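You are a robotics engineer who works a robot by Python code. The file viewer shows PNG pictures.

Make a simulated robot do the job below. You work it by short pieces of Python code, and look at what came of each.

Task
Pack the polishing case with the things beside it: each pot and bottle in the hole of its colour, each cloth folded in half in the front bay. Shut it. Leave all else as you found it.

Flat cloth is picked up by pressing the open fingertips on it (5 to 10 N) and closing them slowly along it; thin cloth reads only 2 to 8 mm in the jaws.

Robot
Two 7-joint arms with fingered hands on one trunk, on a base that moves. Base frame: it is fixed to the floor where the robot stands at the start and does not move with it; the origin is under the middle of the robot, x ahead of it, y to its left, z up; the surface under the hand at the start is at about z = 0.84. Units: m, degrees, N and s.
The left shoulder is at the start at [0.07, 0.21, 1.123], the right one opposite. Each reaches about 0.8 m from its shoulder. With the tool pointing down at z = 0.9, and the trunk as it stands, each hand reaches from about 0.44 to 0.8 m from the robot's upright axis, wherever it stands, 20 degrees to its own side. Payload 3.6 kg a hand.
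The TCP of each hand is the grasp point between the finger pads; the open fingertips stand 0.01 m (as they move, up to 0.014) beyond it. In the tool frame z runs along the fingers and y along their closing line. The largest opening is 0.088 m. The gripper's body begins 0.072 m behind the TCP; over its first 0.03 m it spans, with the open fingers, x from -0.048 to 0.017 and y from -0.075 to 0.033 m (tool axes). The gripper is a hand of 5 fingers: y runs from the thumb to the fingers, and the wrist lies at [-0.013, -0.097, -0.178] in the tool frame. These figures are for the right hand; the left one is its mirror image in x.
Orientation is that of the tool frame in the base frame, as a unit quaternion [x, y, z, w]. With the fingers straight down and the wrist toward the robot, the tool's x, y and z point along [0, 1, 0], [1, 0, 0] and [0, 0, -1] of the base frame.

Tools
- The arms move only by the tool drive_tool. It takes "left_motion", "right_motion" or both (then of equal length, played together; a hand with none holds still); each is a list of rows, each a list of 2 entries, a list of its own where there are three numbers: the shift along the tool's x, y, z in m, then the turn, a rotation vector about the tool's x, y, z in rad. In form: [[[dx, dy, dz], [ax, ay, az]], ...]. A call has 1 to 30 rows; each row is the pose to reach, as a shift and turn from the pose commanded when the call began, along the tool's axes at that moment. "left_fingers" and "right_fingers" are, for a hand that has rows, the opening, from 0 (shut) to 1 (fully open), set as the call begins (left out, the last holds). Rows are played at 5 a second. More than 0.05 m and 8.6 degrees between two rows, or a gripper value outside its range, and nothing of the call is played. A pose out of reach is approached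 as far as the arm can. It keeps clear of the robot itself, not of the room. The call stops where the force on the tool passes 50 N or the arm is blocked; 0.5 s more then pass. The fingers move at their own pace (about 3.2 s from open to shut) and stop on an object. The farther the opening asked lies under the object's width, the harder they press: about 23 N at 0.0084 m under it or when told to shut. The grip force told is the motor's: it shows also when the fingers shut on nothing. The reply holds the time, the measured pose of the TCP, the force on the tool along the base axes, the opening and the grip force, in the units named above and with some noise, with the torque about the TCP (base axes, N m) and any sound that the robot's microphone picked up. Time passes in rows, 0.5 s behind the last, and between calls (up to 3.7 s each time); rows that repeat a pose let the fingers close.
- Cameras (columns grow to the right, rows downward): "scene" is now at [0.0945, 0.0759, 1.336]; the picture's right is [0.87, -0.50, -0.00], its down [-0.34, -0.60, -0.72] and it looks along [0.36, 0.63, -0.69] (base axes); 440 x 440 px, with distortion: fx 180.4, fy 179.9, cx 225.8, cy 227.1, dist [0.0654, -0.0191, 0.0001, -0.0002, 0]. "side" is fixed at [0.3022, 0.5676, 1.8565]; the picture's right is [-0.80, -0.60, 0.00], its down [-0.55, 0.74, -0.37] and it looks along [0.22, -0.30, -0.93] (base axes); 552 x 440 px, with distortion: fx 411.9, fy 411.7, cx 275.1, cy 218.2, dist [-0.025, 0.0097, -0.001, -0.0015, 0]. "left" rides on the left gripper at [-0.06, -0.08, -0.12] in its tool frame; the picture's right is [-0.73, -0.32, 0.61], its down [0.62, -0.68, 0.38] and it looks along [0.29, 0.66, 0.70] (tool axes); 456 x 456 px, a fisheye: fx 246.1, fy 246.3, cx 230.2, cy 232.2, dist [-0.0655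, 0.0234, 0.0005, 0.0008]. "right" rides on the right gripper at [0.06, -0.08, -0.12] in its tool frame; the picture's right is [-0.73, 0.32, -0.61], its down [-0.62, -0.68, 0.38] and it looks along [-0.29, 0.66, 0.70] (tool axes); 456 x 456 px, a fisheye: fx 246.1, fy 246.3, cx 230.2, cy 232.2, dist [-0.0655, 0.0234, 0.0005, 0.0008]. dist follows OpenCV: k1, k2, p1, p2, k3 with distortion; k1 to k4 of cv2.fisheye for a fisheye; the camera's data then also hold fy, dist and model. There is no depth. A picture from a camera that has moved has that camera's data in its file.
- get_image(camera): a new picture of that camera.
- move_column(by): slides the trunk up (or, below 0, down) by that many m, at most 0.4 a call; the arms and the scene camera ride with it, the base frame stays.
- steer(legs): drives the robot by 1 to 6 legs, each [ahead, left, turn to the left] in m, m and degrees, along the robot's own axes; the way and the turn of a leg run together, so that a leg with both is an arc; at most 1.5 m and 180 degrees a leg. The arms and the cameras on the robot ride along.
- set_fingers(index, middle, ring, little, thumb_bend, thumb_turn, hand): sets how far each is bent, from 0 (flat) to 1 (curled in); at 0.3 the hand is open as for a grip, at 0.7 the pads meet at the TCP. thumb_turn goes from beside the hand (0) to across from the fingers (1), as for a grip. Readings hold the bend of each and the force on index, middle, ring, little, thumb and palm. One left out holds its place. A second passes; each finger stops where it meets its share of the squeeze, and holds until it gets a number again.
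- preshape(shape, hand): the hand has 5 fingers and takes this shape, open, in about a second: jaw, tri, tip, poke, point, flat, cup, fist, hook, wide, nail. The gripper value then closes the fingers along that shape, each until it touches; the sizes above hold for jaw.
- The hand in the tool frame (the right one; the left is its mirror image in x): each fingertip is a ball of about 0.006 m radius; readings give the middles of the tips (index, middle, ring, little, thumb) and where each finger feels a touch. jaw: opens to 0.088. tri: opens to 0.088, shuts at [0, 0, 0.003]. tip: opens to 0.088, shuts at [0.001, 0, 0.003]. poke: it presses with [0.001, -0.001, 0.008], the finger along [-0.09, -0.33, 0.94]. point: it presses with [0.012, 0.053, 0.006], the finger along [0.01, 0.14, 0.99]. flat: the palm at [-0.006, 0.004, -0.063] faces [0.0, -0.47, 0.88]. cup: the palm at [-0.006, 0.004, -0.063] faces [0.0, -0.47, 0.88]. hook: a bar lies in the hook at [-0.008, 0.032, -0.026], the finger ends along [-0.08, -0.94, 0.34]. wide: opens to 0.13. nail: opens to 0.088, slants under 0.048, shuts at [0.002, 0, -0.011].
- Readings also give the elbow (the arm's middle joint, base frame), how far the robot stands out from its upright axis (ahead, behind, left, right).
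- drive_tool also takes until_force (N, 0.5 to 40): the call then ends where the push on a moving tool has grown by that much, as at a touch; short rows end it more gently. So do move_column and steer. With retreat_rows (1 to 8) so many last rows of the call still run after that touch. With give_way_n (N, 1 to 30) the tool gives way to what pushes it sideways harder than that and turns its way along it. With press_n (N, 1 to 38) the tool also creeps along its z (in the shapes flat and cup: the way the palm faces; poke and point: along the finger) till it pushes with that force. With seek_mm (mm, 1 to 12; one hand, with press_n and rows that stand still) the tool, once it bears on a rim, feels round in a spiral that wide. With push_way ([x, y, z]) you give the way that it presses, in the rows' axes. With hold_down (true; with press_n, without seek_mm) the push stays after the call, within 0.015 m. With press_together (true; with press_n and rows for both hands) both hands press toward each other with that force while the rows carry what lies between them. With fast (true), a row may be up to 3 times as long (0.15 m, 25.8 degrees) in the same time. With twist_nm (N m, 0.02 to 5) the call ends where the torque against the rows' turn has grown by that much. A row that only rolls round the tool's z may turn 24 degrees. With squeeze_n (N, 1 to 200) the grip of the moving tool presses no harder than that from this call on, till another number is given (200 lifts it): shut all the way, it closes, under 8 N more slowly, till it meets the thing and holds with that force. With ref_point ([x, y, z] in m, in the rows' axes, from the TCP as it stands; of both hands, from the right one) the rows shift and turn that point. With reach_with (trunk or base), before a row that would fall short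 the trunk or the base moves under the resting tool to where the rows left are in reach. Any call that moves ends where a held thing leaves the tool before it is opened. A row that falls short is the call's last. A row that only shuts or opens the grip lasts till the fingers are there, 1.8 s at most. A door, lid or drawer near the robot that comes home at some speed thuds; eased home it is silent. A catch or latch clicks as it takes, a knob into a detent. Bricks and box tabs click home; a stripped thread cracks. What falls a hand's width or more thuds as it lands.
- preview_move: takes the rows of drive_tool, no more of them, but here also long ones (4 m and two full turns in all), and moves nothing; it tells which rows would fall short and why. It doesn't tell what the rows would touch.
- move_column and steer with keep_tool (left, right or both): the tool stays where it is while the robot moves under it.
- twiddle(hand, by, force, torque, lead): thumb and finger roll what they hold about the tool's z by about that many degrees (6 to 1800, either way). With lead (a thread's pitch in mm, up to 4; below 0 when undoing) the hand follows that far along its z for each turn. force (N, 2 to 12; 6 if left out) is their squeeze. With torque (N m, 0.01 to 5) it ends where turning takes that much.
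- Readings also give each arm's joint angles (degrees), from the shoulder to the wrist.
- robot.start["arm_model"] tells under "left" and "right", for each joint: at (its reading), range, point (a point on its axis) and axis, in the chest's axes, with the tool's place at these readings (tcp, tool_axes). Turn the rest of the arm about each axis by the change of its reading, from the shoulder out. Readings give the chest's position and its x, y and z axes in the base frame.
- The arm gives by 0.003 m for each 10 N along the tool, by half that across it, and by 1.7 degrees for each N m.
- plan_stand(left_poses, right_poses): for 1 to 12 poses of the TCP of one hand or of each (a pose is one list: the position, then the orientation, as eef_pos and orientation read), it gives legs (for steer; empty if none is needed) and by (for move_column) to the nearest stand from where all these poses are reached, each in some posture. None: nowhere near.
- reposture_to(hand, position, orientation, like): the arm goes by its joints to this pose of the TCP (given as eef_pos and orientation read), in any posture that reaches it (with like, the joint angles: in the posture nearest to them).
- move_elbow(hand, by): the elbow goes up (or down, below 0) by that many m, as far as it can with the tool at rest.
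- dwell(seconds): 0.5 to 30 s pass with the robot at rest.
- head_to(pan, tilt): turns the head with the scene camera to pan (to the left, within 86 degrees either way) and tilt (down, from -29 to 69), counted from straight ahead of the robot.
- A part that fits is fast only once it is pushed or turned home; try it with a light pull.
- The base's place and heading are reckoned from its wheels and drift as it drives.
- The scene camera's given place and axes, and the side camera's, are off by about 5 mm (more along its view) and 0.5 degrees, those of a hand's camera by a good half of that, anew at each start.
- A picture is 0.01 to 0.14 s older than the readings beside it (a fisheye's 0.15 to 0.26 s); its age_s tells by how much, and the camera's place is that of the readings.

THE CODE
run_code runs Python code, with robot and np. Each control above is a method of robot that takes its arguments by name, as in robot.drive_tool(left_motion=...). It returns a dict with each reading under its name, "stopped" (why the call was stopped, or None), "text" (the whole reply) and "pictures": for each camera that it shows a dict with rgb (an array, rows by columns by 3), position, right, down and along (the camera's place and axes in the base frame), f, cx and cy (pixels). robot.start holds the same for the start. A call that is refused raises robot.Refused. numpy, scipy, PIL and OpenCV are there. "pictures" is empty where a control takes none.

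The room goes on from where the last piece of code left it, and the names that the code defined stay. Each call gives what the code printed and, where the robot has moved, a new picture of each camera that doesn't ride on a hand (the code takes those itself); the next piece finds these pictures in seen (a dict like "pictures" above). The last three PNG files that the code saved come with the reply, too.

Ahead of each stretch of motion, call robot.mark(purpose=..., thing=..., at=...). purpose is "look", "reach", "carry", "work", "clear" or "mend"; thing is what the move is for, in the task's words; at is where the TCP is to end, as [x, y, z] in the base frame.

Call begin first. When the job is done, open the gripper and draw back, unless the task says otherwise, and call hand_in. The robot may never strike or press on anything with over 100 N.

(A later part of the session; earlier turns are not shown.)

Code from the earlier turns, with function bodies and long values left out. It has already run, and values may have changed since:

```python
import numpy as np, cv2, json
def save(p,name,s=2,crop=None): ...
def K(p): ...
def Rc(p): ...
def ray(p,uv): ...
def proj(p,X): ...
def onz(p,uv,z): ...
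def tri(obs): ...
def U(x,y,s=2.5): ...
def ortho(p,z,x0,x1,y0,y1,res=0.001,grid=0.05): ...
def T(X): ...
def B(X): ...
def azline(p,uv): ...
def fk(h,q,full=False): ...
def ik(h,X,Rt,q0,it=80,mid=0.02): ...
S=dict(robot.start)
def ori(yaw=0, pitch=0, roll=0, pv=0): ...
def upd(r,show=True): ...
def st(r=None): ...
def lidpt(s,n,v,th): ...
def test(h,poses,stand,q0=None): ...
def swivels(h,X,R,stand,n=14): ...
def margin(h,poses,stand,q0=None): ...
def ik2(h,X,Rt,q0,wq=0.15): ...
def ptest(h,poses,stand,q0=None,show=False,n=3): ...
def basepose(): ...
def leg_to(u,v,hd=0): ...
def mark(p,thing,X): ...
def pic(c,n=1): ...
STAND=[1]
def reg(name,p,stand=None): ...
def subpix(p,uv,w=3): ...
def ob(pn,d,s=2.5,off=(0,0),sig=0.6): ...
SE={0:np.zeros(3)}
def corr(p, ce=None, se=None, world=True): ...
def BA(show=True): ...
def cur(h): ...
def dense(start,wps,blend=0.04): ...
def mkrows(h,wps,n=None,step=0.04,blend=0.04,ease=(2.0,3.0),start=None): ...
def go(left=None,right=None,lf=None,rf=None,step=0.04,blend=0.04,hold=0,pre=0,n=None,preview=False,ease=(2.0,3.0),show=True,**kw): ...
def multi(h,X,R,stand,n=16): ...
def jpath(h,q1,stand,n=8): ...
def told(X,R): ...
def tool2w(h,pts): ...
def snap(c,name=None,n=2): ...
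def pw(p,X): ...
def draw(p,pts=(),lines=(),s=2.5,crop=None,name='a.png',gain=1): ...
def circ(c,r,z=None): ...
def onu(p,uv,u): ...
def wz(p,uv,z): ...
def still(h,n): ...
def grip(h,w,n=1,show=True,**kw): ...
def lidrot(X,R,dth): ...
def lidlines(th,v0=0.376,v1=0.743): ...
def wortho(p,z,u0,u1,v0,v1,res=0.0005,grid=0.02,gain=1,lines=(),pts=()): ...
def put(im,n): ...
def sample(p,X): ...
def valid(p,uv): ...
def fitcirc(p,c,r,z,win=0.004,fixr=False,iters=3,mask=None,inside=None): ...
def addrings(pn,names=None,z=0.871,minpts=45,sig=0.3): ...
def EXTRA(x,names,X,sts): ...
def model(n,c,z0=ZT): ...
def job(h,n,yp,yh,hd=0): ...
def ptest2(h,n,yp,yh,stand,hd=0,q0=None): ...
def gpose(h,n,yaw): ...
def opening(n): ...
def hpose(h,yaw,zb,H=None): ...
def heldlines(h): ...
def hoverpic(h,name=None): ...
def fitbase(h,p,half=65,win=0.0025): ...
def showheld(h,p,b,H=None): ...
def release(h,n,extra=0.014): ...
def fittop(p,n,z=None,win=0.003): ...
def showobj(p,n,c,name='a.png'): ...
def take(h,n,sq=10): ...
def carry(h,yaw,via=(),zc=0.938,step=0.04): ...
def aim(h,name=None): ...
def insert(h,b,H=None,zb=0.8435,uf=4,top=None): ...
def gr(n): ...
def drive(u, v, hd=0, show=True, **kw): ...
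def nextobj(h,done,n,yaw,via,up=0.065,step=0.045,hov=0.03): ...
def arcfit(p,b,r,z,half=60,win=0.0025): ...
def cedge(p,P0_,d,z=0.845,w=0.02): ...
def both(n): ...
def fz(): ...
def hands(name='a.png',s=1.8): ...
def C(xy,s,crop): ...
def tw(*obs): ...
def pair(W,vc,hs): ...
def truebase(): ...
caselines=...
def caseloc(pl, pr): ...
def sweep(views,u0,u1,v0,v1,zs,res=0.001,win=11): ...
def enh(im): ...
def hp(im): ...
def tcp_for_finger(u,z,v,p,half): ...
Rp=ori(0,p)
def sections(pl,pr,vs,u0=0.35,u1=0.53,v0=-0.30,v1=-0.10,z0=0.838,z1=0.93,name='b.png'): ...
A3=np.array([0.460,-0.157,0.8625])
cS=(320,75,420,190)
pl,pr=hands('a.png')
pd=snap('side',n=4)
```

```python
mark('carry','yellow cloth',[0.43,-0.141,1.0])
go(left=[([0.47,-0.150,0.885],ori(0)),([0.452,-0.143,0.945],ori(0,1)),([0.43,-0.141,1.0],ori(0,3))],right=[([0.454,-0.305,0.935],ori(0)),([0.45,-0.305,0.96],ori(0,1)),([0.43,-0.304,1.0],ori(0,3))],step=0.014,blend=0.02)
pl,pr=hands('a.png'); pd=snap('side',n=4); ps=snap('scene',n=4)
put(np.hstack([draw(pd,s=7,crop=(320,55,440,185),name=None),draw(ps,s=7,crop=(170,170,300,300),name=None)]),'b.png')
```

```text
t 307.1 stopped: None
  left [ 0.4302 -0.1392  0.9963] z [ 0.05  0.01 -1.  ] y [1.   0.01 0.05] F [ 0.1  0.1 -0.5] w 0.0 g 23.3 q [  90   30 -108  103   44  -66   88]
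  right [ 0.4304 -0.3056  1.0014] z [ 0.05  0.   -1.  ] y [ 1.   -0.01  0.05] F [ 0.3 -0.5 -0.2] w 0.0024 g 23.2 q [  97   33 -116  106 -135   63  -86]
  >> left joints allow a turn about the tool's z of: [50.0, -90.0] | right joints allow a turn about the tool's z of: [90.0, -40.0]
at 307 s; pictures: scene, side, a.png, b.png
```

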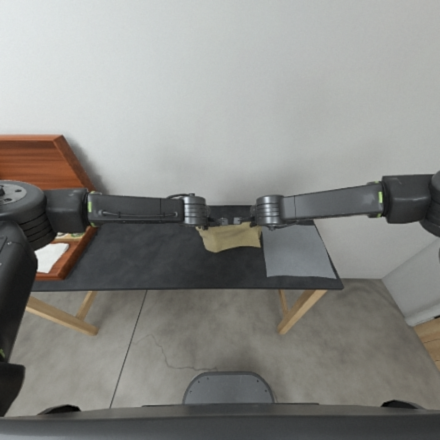

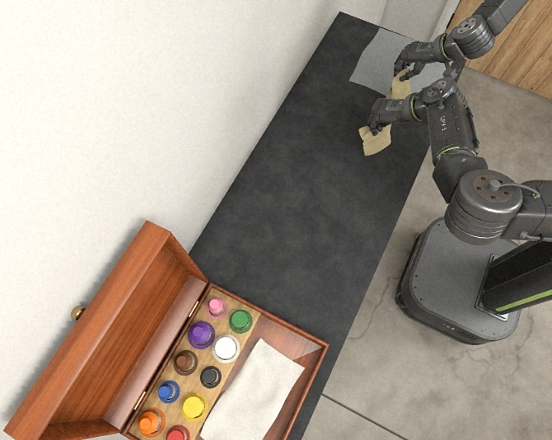

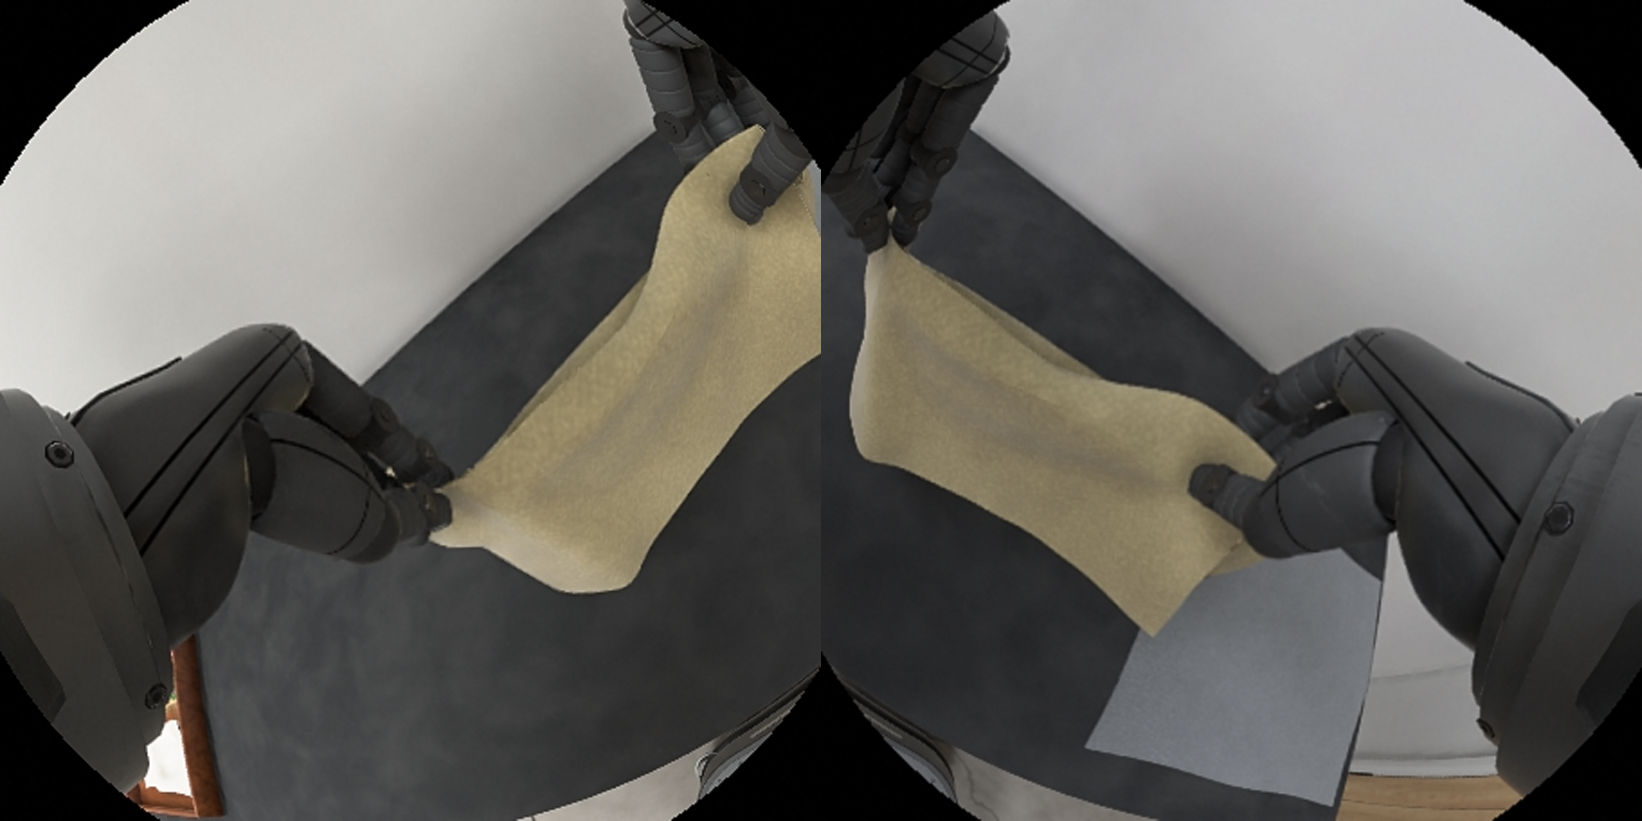

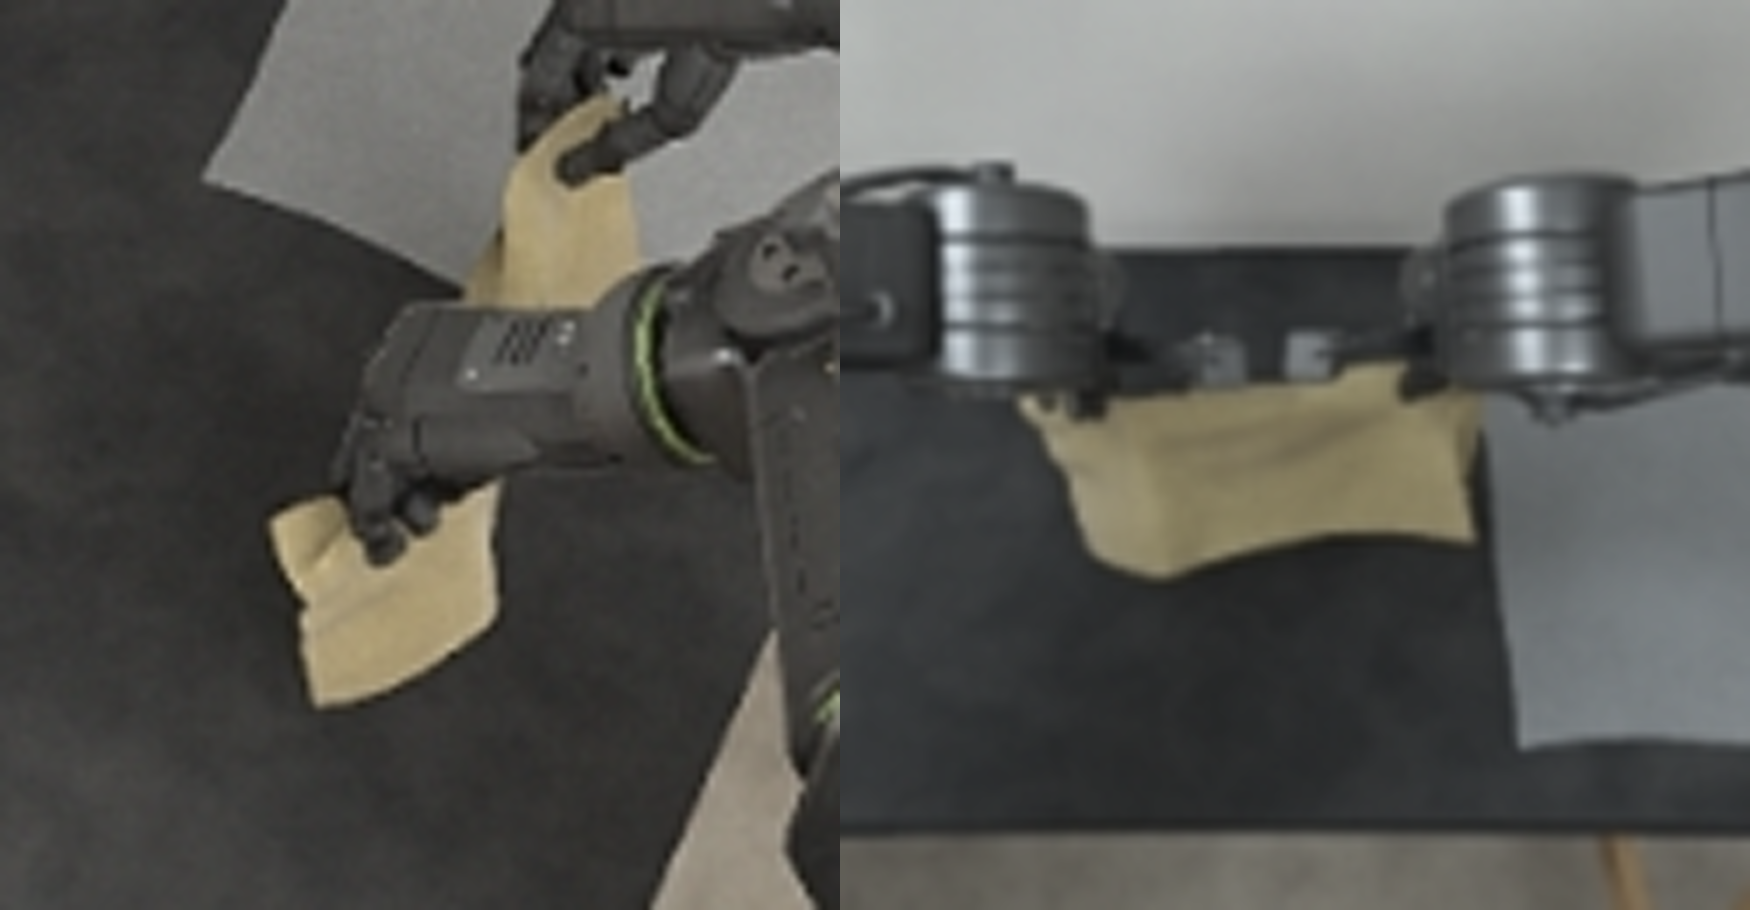

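```python
pl=snap('left',n=8); pr=snap('right',n=8); pd=snap('side',n=10); ps=snap('scene',n=10)
cD=(345,105,405,165); cSc=(185,210,275,265)
a=draw(pd,s=15,crop=cD,name=None); b=draw(ps,s=10,crop=cSc,name=None)
b=np.vstack([b,np.zeros((a.shape[0]-b.shape[0],b.shape[1],3),np.uint8)])
put(np.hstack([a,b]),'a.png')
put(np.hstack([draw(pl,s=4,crop=(220,100,456,350),name=None,gain=1.3),draw(pr,s=4,crop=(0,110,250,360),name=None,gain=1.3)]),'b.png')
```

```text
at 307 s; pictures: a.png, b.png
```

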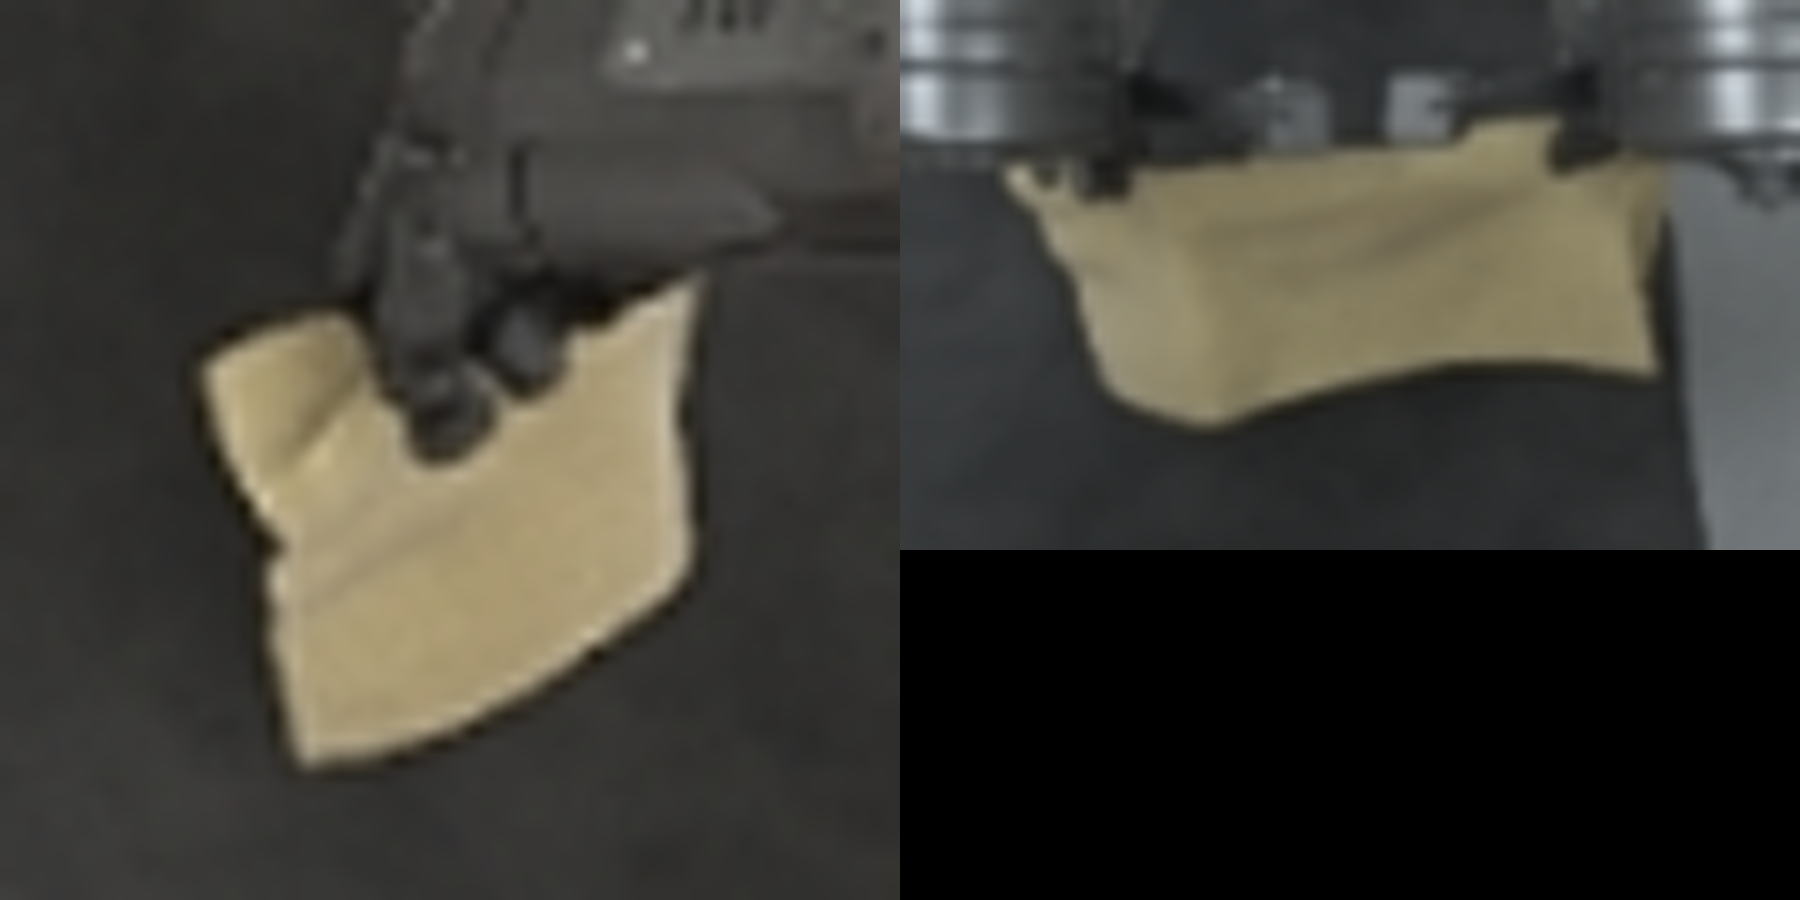

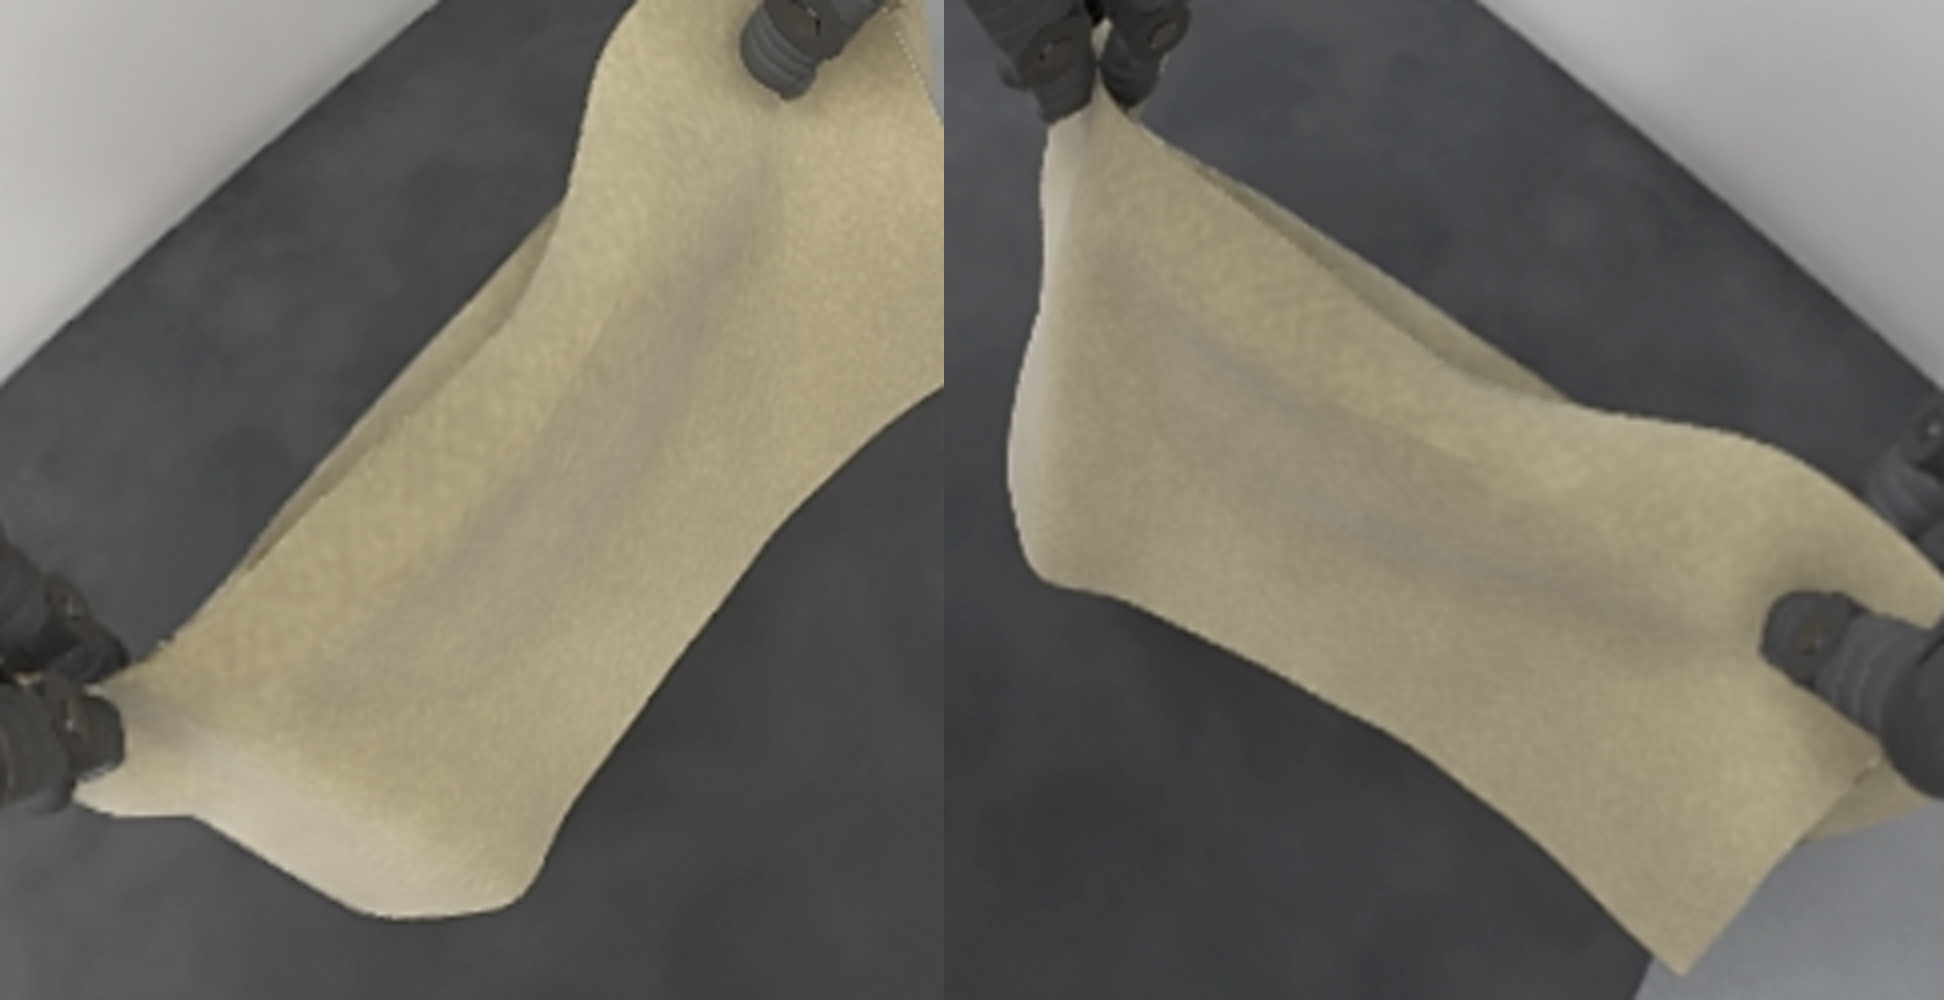

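```python
cL=(220,100,456,350); cR=(0,110,250,360)
print('nearL',tw((pd,C((305,768),15,cD)),(ps,C((210,392),10,cSc)),(pl,C((360,912),4,cL))))
print('nearL side+scene',tw((pd,C((305,768),15,cD)),(ps,C((210,392),10,cSc))))
print('bend',tw((pd,C((690,575),15,cD)),(ps,C((310,430),10,cSc)),(pl,C((520,900),4,cL)),(pr,C((96,578),4,cR))))
print('nearR',tw((ps,C((757,378),10,cSc)),(pr,C((739,975),4,cR))))
print('ear?',tw((pd,C((203,368),15,cD)),(ps,C((105,172),10,cSc))))
print('ear2?',tw((pd,C((270,505),15,cD)),(ps,C((105,172),10,cSc))))
for xy in[(203,368),(340,312),(270,505),(285,548),(268,575)]:
    print(xy,[wz(pd,C(xy,15,cD),z).round(3) for z in(0.87,0.9,0.93,0.96,0.99)])
print('scene ear',[wz(ps,C((105,172),10,cSc),z).round(3) for z in(0.87,0.9,0.93,0.96,0.99)])
print('scene right far',[wz(ps,C((770,185),10,cSc),z).round(3) for z in(0.87,0.9,0.93,0.96,0.99)])
```

```text
nearL (array([ 0.4267, -0.127 ,  0.8639]), [0.0076, 0.0033, 0.0101])
nearL side+scene (array([ 0.4324, -0.1264,  0.8643]), [0.0024, 0.0024])
bend (array([ 0.3863, -0.1716,  0.9037]), [0.0008, 0.0016, 0.0003, 0.0007])
nearR (array([ 0.3953, -0.336 ,  0.9256]), [0.0004, 0.0004])
ear? (array([ 0.463 , -0.1026,  0.9807]), [0.0152, 0.0152])
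ear2? (array([ 0.4519, -0.0964,  0.9777]), [0.0027, 0.0027])
(203, 368) [array([ 0.485, -0.196,  0.87 ]), array([ 0.482, -0.175,  0.9  ]), array([ 0.479, -0.153,  0.93 ]), array([ 0.476, -0.131,  0.96 ]), array([ 0.473, -0.11 ,  0.99 ])]
(340, 312) [array([ 0.467, -0.22 ,  0.87 ]), array([ 0.464, -0.198,  0.9  ]), array([ 0.462, -0.175,  0.93 ]), array([ 0.46 , -0.153,  0.96 ]), array([ 0.457, -0.131,  0.99 ])]
(270, 505) [array([ 0.462, -0.174,  0.87 ]), array([ 0.459, -0.153,  0.9  ]), array([ 0.457, -0.132,  0.93 ]), array([ 0.455, -0.111,  0.96 ]), array([ 0.453, -0.09 ,  0.99 ])]
(285, 548) [array([ 0.456, -0.167,  0.87 ]), array([ 0.454, -0.146,  0.9  ]), array([ 0.452, -0.125,  0.93 ]), array([ 0.449, -0.104,  0.96 ]), array([ 0.447, -0.084,  0.99 ])]
(268, 575) [array([ 0.456, -0.16 ,  0.87 ]), array([ 0.454, -0.139,  0.9  ]), array([ 0.452, -0.119,  0.93 ]), array([ 0.45 , -0.098,  0.96 ]), array([ 0.448, -0.078,  0.99 ])]
scene ear [array([ 0.546, -0.068,  0.87 ]), array([ 0.519, -0.076,  0.9  ]), array([ 0.492, -0.083,  0.93 ]), array([ 0.465, -0.091,  0.96 ]), array([ 0.438, -0.098,  0.99 ])]
scene right far [array([ 0.54 , -0.365,  0.87 ]), array([ 0.513, -0.358,  0.9  ]), array([ 0.486, -0.351,  0.93 ]), array([ 0.46 , -0.343,  0.96 ]), array([ 0.433, -0.336,  0.99 ])]
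at 307 s; pictures: none, as the robot has not moved
```

```python
print(truebase())
print('far edge mid',[wz(pd,C(xy,7,(320,55)),z).round(3) for xy in[(465,300),(500,230)] for z in(0.9,0.92)])
def lay(W,vc,hs,du=0):
    return dict(left=[([uL+du,vc+dv+hs,zL],ori(0,p)) for uL,zL,uR,zR,dv,p in W],right=[([uR+du,vc+dv-hs,zR],ori(0,p)) for uL,zL,uR,zR,dv,p in W])
W0=[(0.285,1.045,0.285,1.018,0.03,6)]
W1=[(0.262,1.01,0.262,0.985,0.03,7),(0.262,0.966,0.262,0.944,0.03,7),(0.33,0.958,0.325,0.937,0.02,4),(0.392,0.932,0.378,0.916,0.008,-1),(0.425,0.906,0.404,0.898,0.002,-5),(0.448,0.885,0.424,0.884,0,-8)]
vc=(cur('left')[0][1]+cur('right')[0][1])/2
for du in(0.075,0.095):
    go(**lay(W0+W1,vc-0.03,0.0815,du=du),step=0.03,blend=0.015,preview=True)
```

```text
[-0.135  -0.2275  1.2694]
far edge mid [array([ 0.453, -0.311,  0.9  ]), array([ 0.452, -0.294,  0.92 ]), array([ 0.453, -0.351,  0.9  ]), array([ 0.452, -0.333,  0.92 ])]
15 rows: every row is in reach
left fingertips at the last pose, as now bent (base frame): [[0.561, -0.084, 0.879], [0.547, -0.071, 0.886], [0.55, -0.057, 0.886], [0.551, -0.043, 0.895], [0.551, -0.081, 0.884]]
right fingertips at the last pose, as now bent (base frame): [[0.567, -0.234, 0.878], [0.562, -0.253, 0.88], [0.563, -0.267, 0.884], [0.567, -0.279, 0.893], [0.557, -0.235, 0.885]]
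15 rows: every row is in reach
left fingertips at the last pose, as now bent (base frame): [[0.581, -0.081, 0.88], [0.567, -0.068, 0.886], [0.569, -0.053, 0.886], [0.571, -0.04, 0.895], [0.571, -0.077, 0.884]]
right fingertips at the last pose, as now bent (base frame): [[0.587, -0.23, 0.878], [0.582, -0.25, 0.88], [0.583, -0.263, 0.884], [0.587, -0.276, 0.893], [0.577, -0.232, 0.885]]
at 307 s; pictures: scene, side
```

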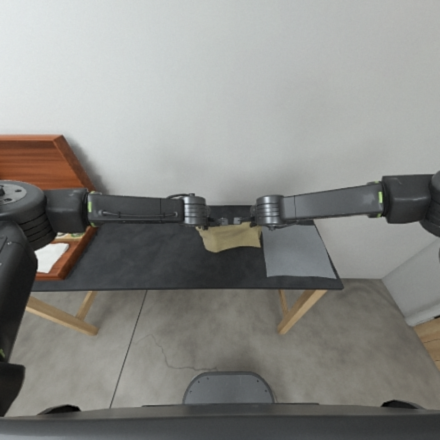

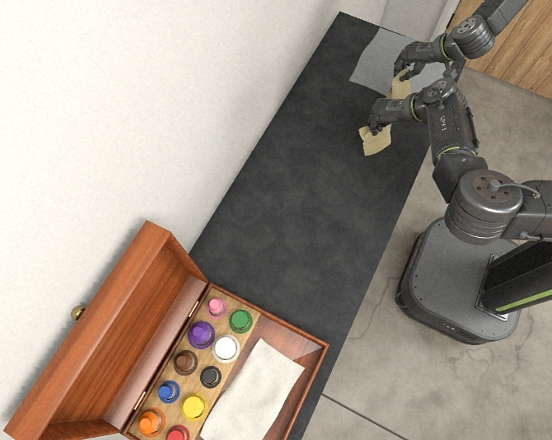

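```python
mark('carry','yellow cloth',[0.295,0.664,1.045])
go(left=[([0.38,vc+0.0815,1.045],ori(0,6))],right=[([0.38,vc-0.0815,1.018],ori(0,6))],step=0.016,show=False)
drive(-0.22,truebase()[1]+0.582-vc,0)
pl,pr=hands('a.png'); pd=snap('side',n=4); ps=snap('scene',n=4)
put(np.hstack([draw(pd,lines=caselines(),s=2,name=None),draw(ps,lines=caselines(),s=2,name=None)]),'b.png')
```

```text
t 313.8 stopped: None
  left [0.2977 0.6348 1.0447] z [ 0.1   0.01 -0.99] y [ 0.99 -0.02  0.1 ] F [-0.2 -0.2  0.3] w 0.0 g 23.4 q [ 101   33 -113  119   44  -72   99]
  right [0.2941 0.4716 1.0176] z [ 0.11 -0.01 -0.99] y [ 0.99 -0.02  0.11] F [0.8 0.2 0.7] w 0.0024 g 23.1 q [  99   35 -117  120 -141   71  -78]
[-0.2044  0.574   0.1   ]
at 314 s; pictures: scene, side, a.png, b.png
```

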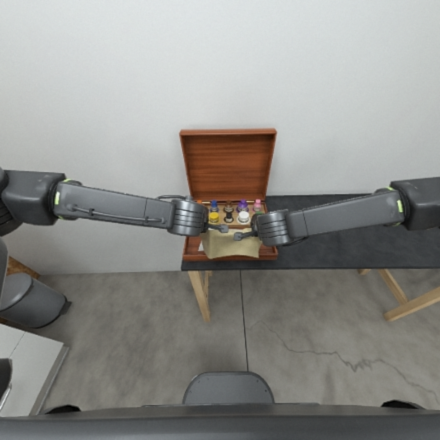

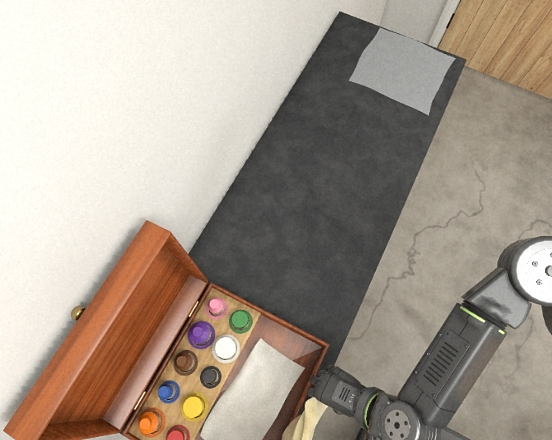

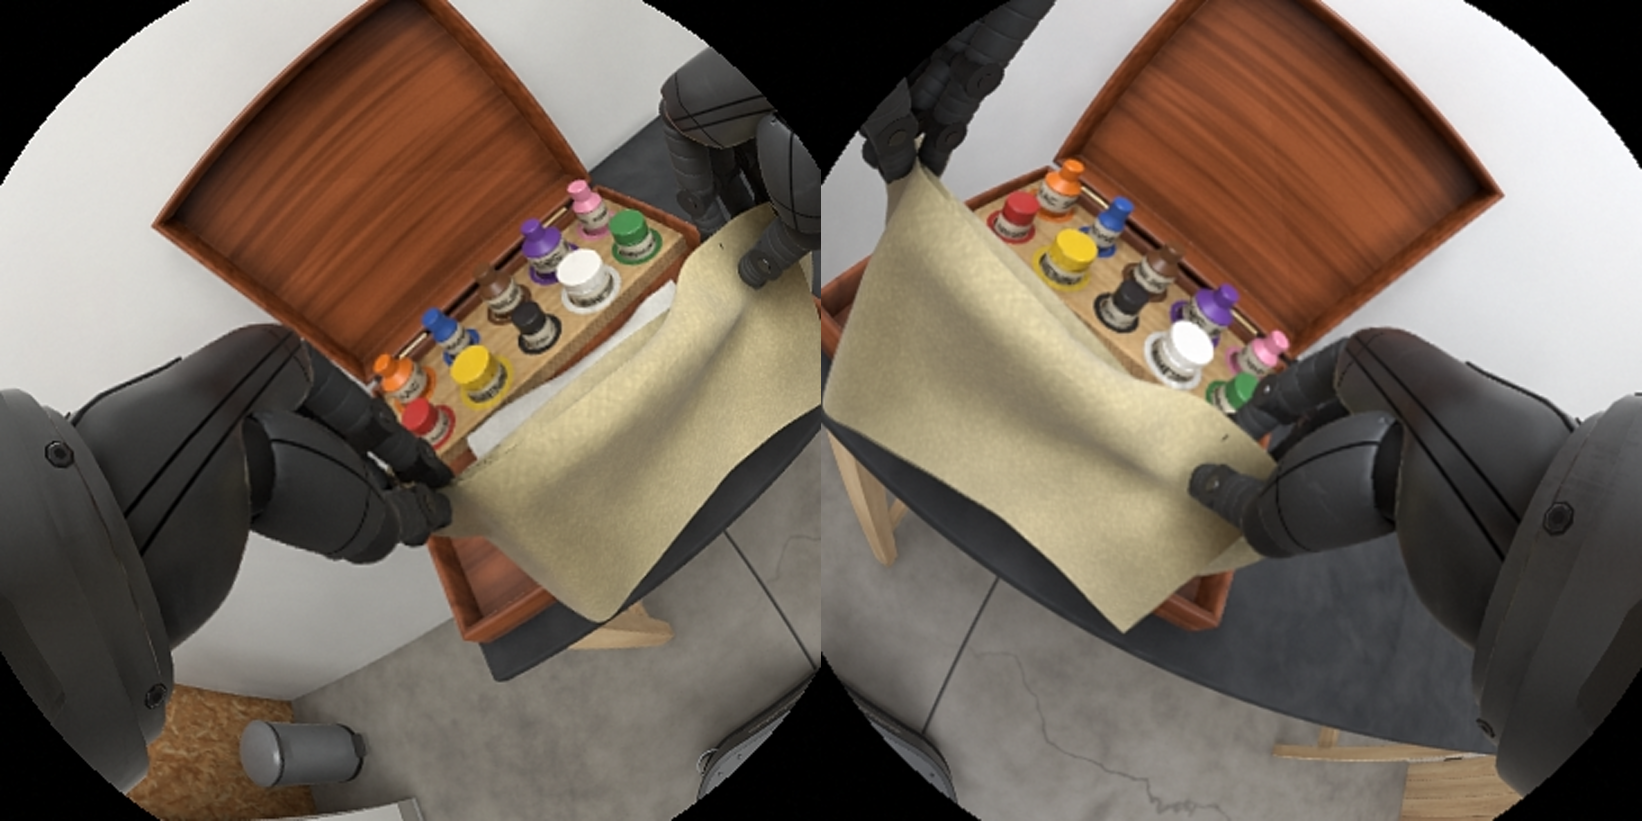

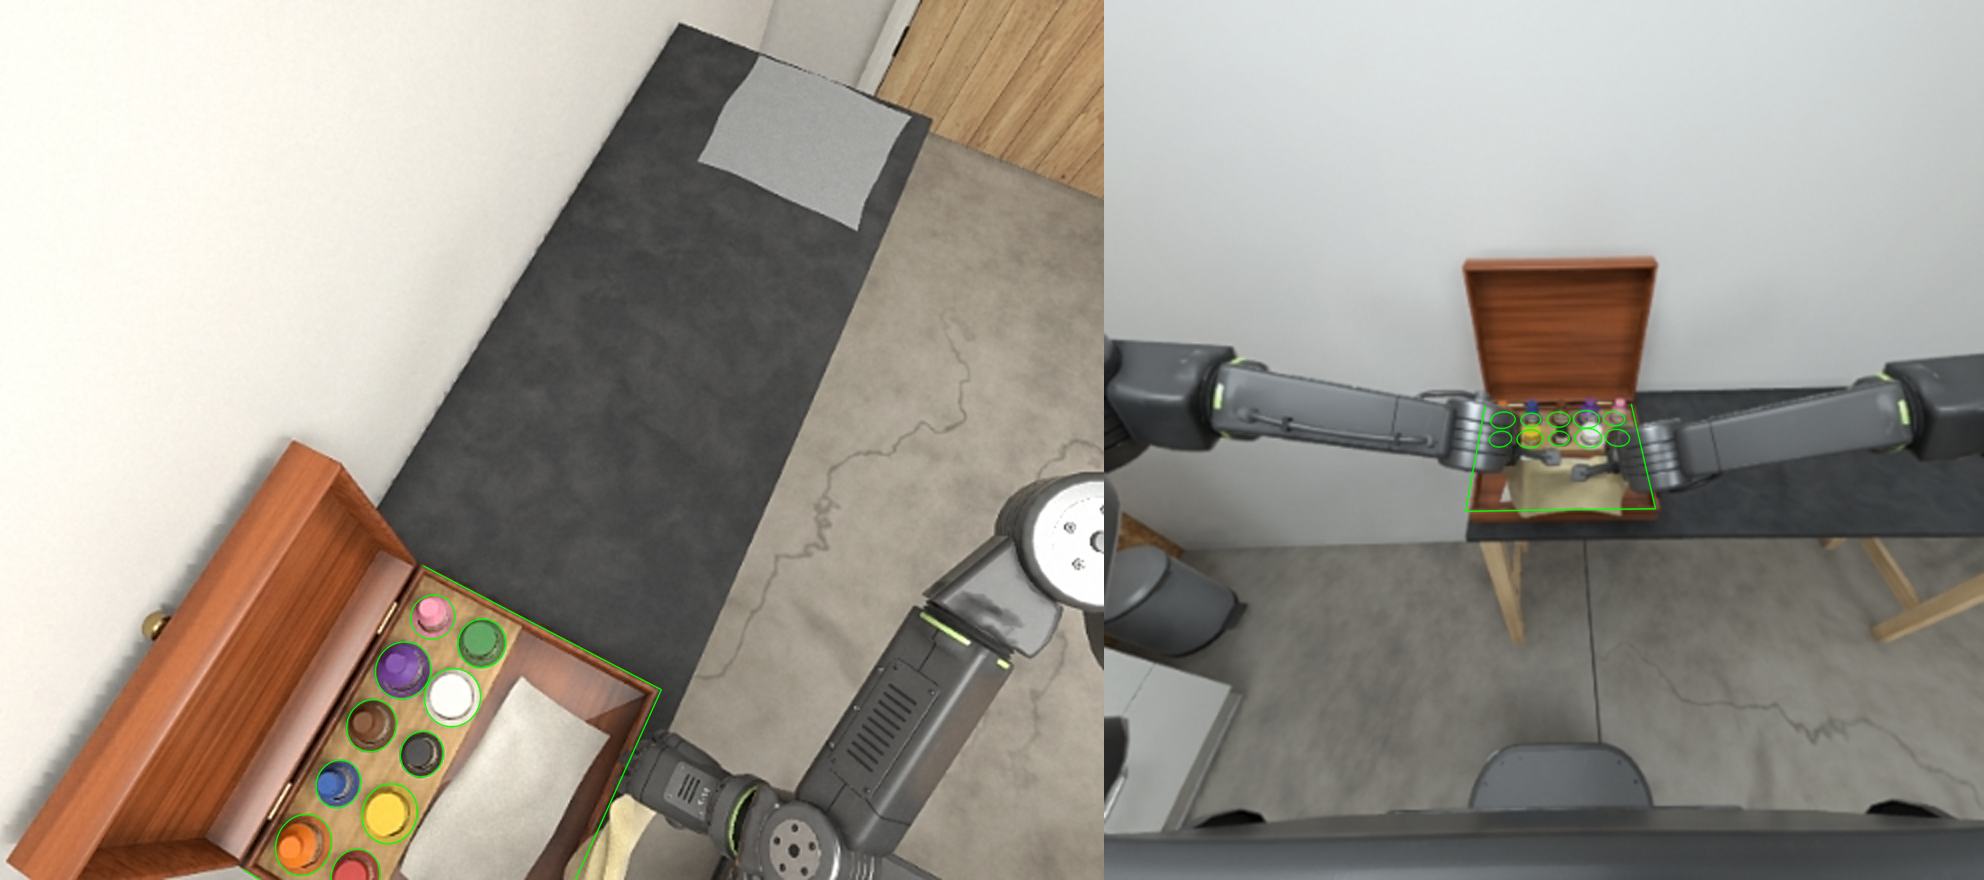

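```python
d=caseloc(pl,pr)
put(np.hstack([draw(pl,lines=caselines(),s=1.8,name=None),draw(pr,lines=caselines(),s=1.8,name=None)]),'a.png')
print(SE[STAND[0]],truebase())
```

```text
rings 1 [-3.6 -7.6] [0. 0.]
[-0.0117 -0.008   0.0012] [-0.2173  0.5671  0.1694]
at 314 s; pictures: a.png
```

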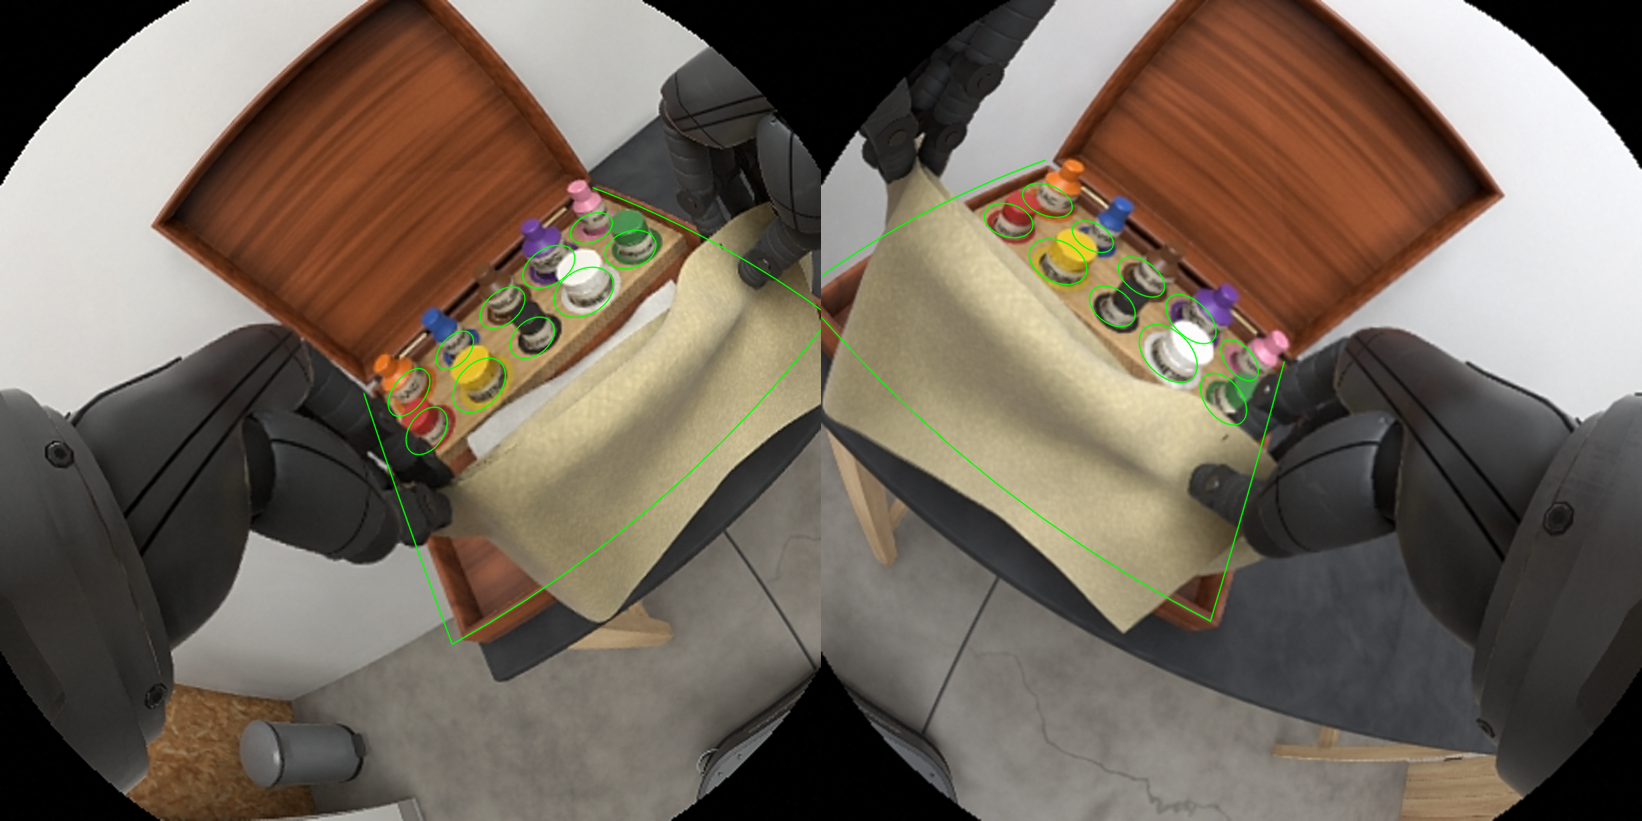

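```python
a=wz(pl,U(466,640,1.8),0.882); b=wz(pr,U(1219-821,626,1.8),0.882); print(a-[0.310,0.743,0.882],b-[0.310,0.376,0.882])
SE[STAND[0]][:2]-=B([-0.002,-0.008,0])[:2]
print(caseloc(pl,pr)); print(cur('left')[0],cur('right')[0])
```

```text
[-0.0039 -0.0123  0.    ] [ 0.0006 -0.0095  0.    ]
rings 7 [-1.3  0.6] [0.7 0.3]
[-0.0013  0.0006]
[0.2997 0.6428 1.0447] [0.2961 0.4796 1.0176]
at 314 s; pictures: none, as the robot has not moved
```

```python
W1=[(0.270,1.01,0.270,0.985,0.024,7),(0.268,0.966,0.268,0.944,0.028,7),(0.33,0.958,0.325,0.937,0.018,4),(0.385,0.936,0.372,0.919,0.008,-1)]
mark('carry','yellow cloth',[0.448,0.634,0.885])
go(**lay(W1,0.552,0.0815),step=0.014,blend=0.015)
pl,pr=hands('a.png'); pd=snap('side',n=4); ps=snap('scene',n=4)
put(np.hstack([draw(pd,s=5,crop=(170,290,360,440),name=None),draw(ps,s=7.5,crop=(170,180,290,280),name=None)]),'b.png')
```

```text
t 318.1 stopped: None
  left [0.3858 0.6408 0.9363] z [-0.01 -0.   -1.  ] y [ 1.   -0.   -0.01] F [-0.2  0.3 -0.1] w 0.0 g 23.3 q [  89   22 -117   87   49  -53   88]
  right [0.372  0.4783 0.919 ] z [-0.02  0.   -1.  ] y [ 1.    0.01 -0.02] F [0.9 0.3 0.2] w 0.0024 g 23.0 q [  89   26 -120   91 -135   52  -90]
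  >> left joints allow a turn about the tool's z of: [30.0, -80.0] | right joints allow a turn about the tool's z of: [40.0, -40.0]
at 318 s; pictures: scene, side, a.png, b.png
```

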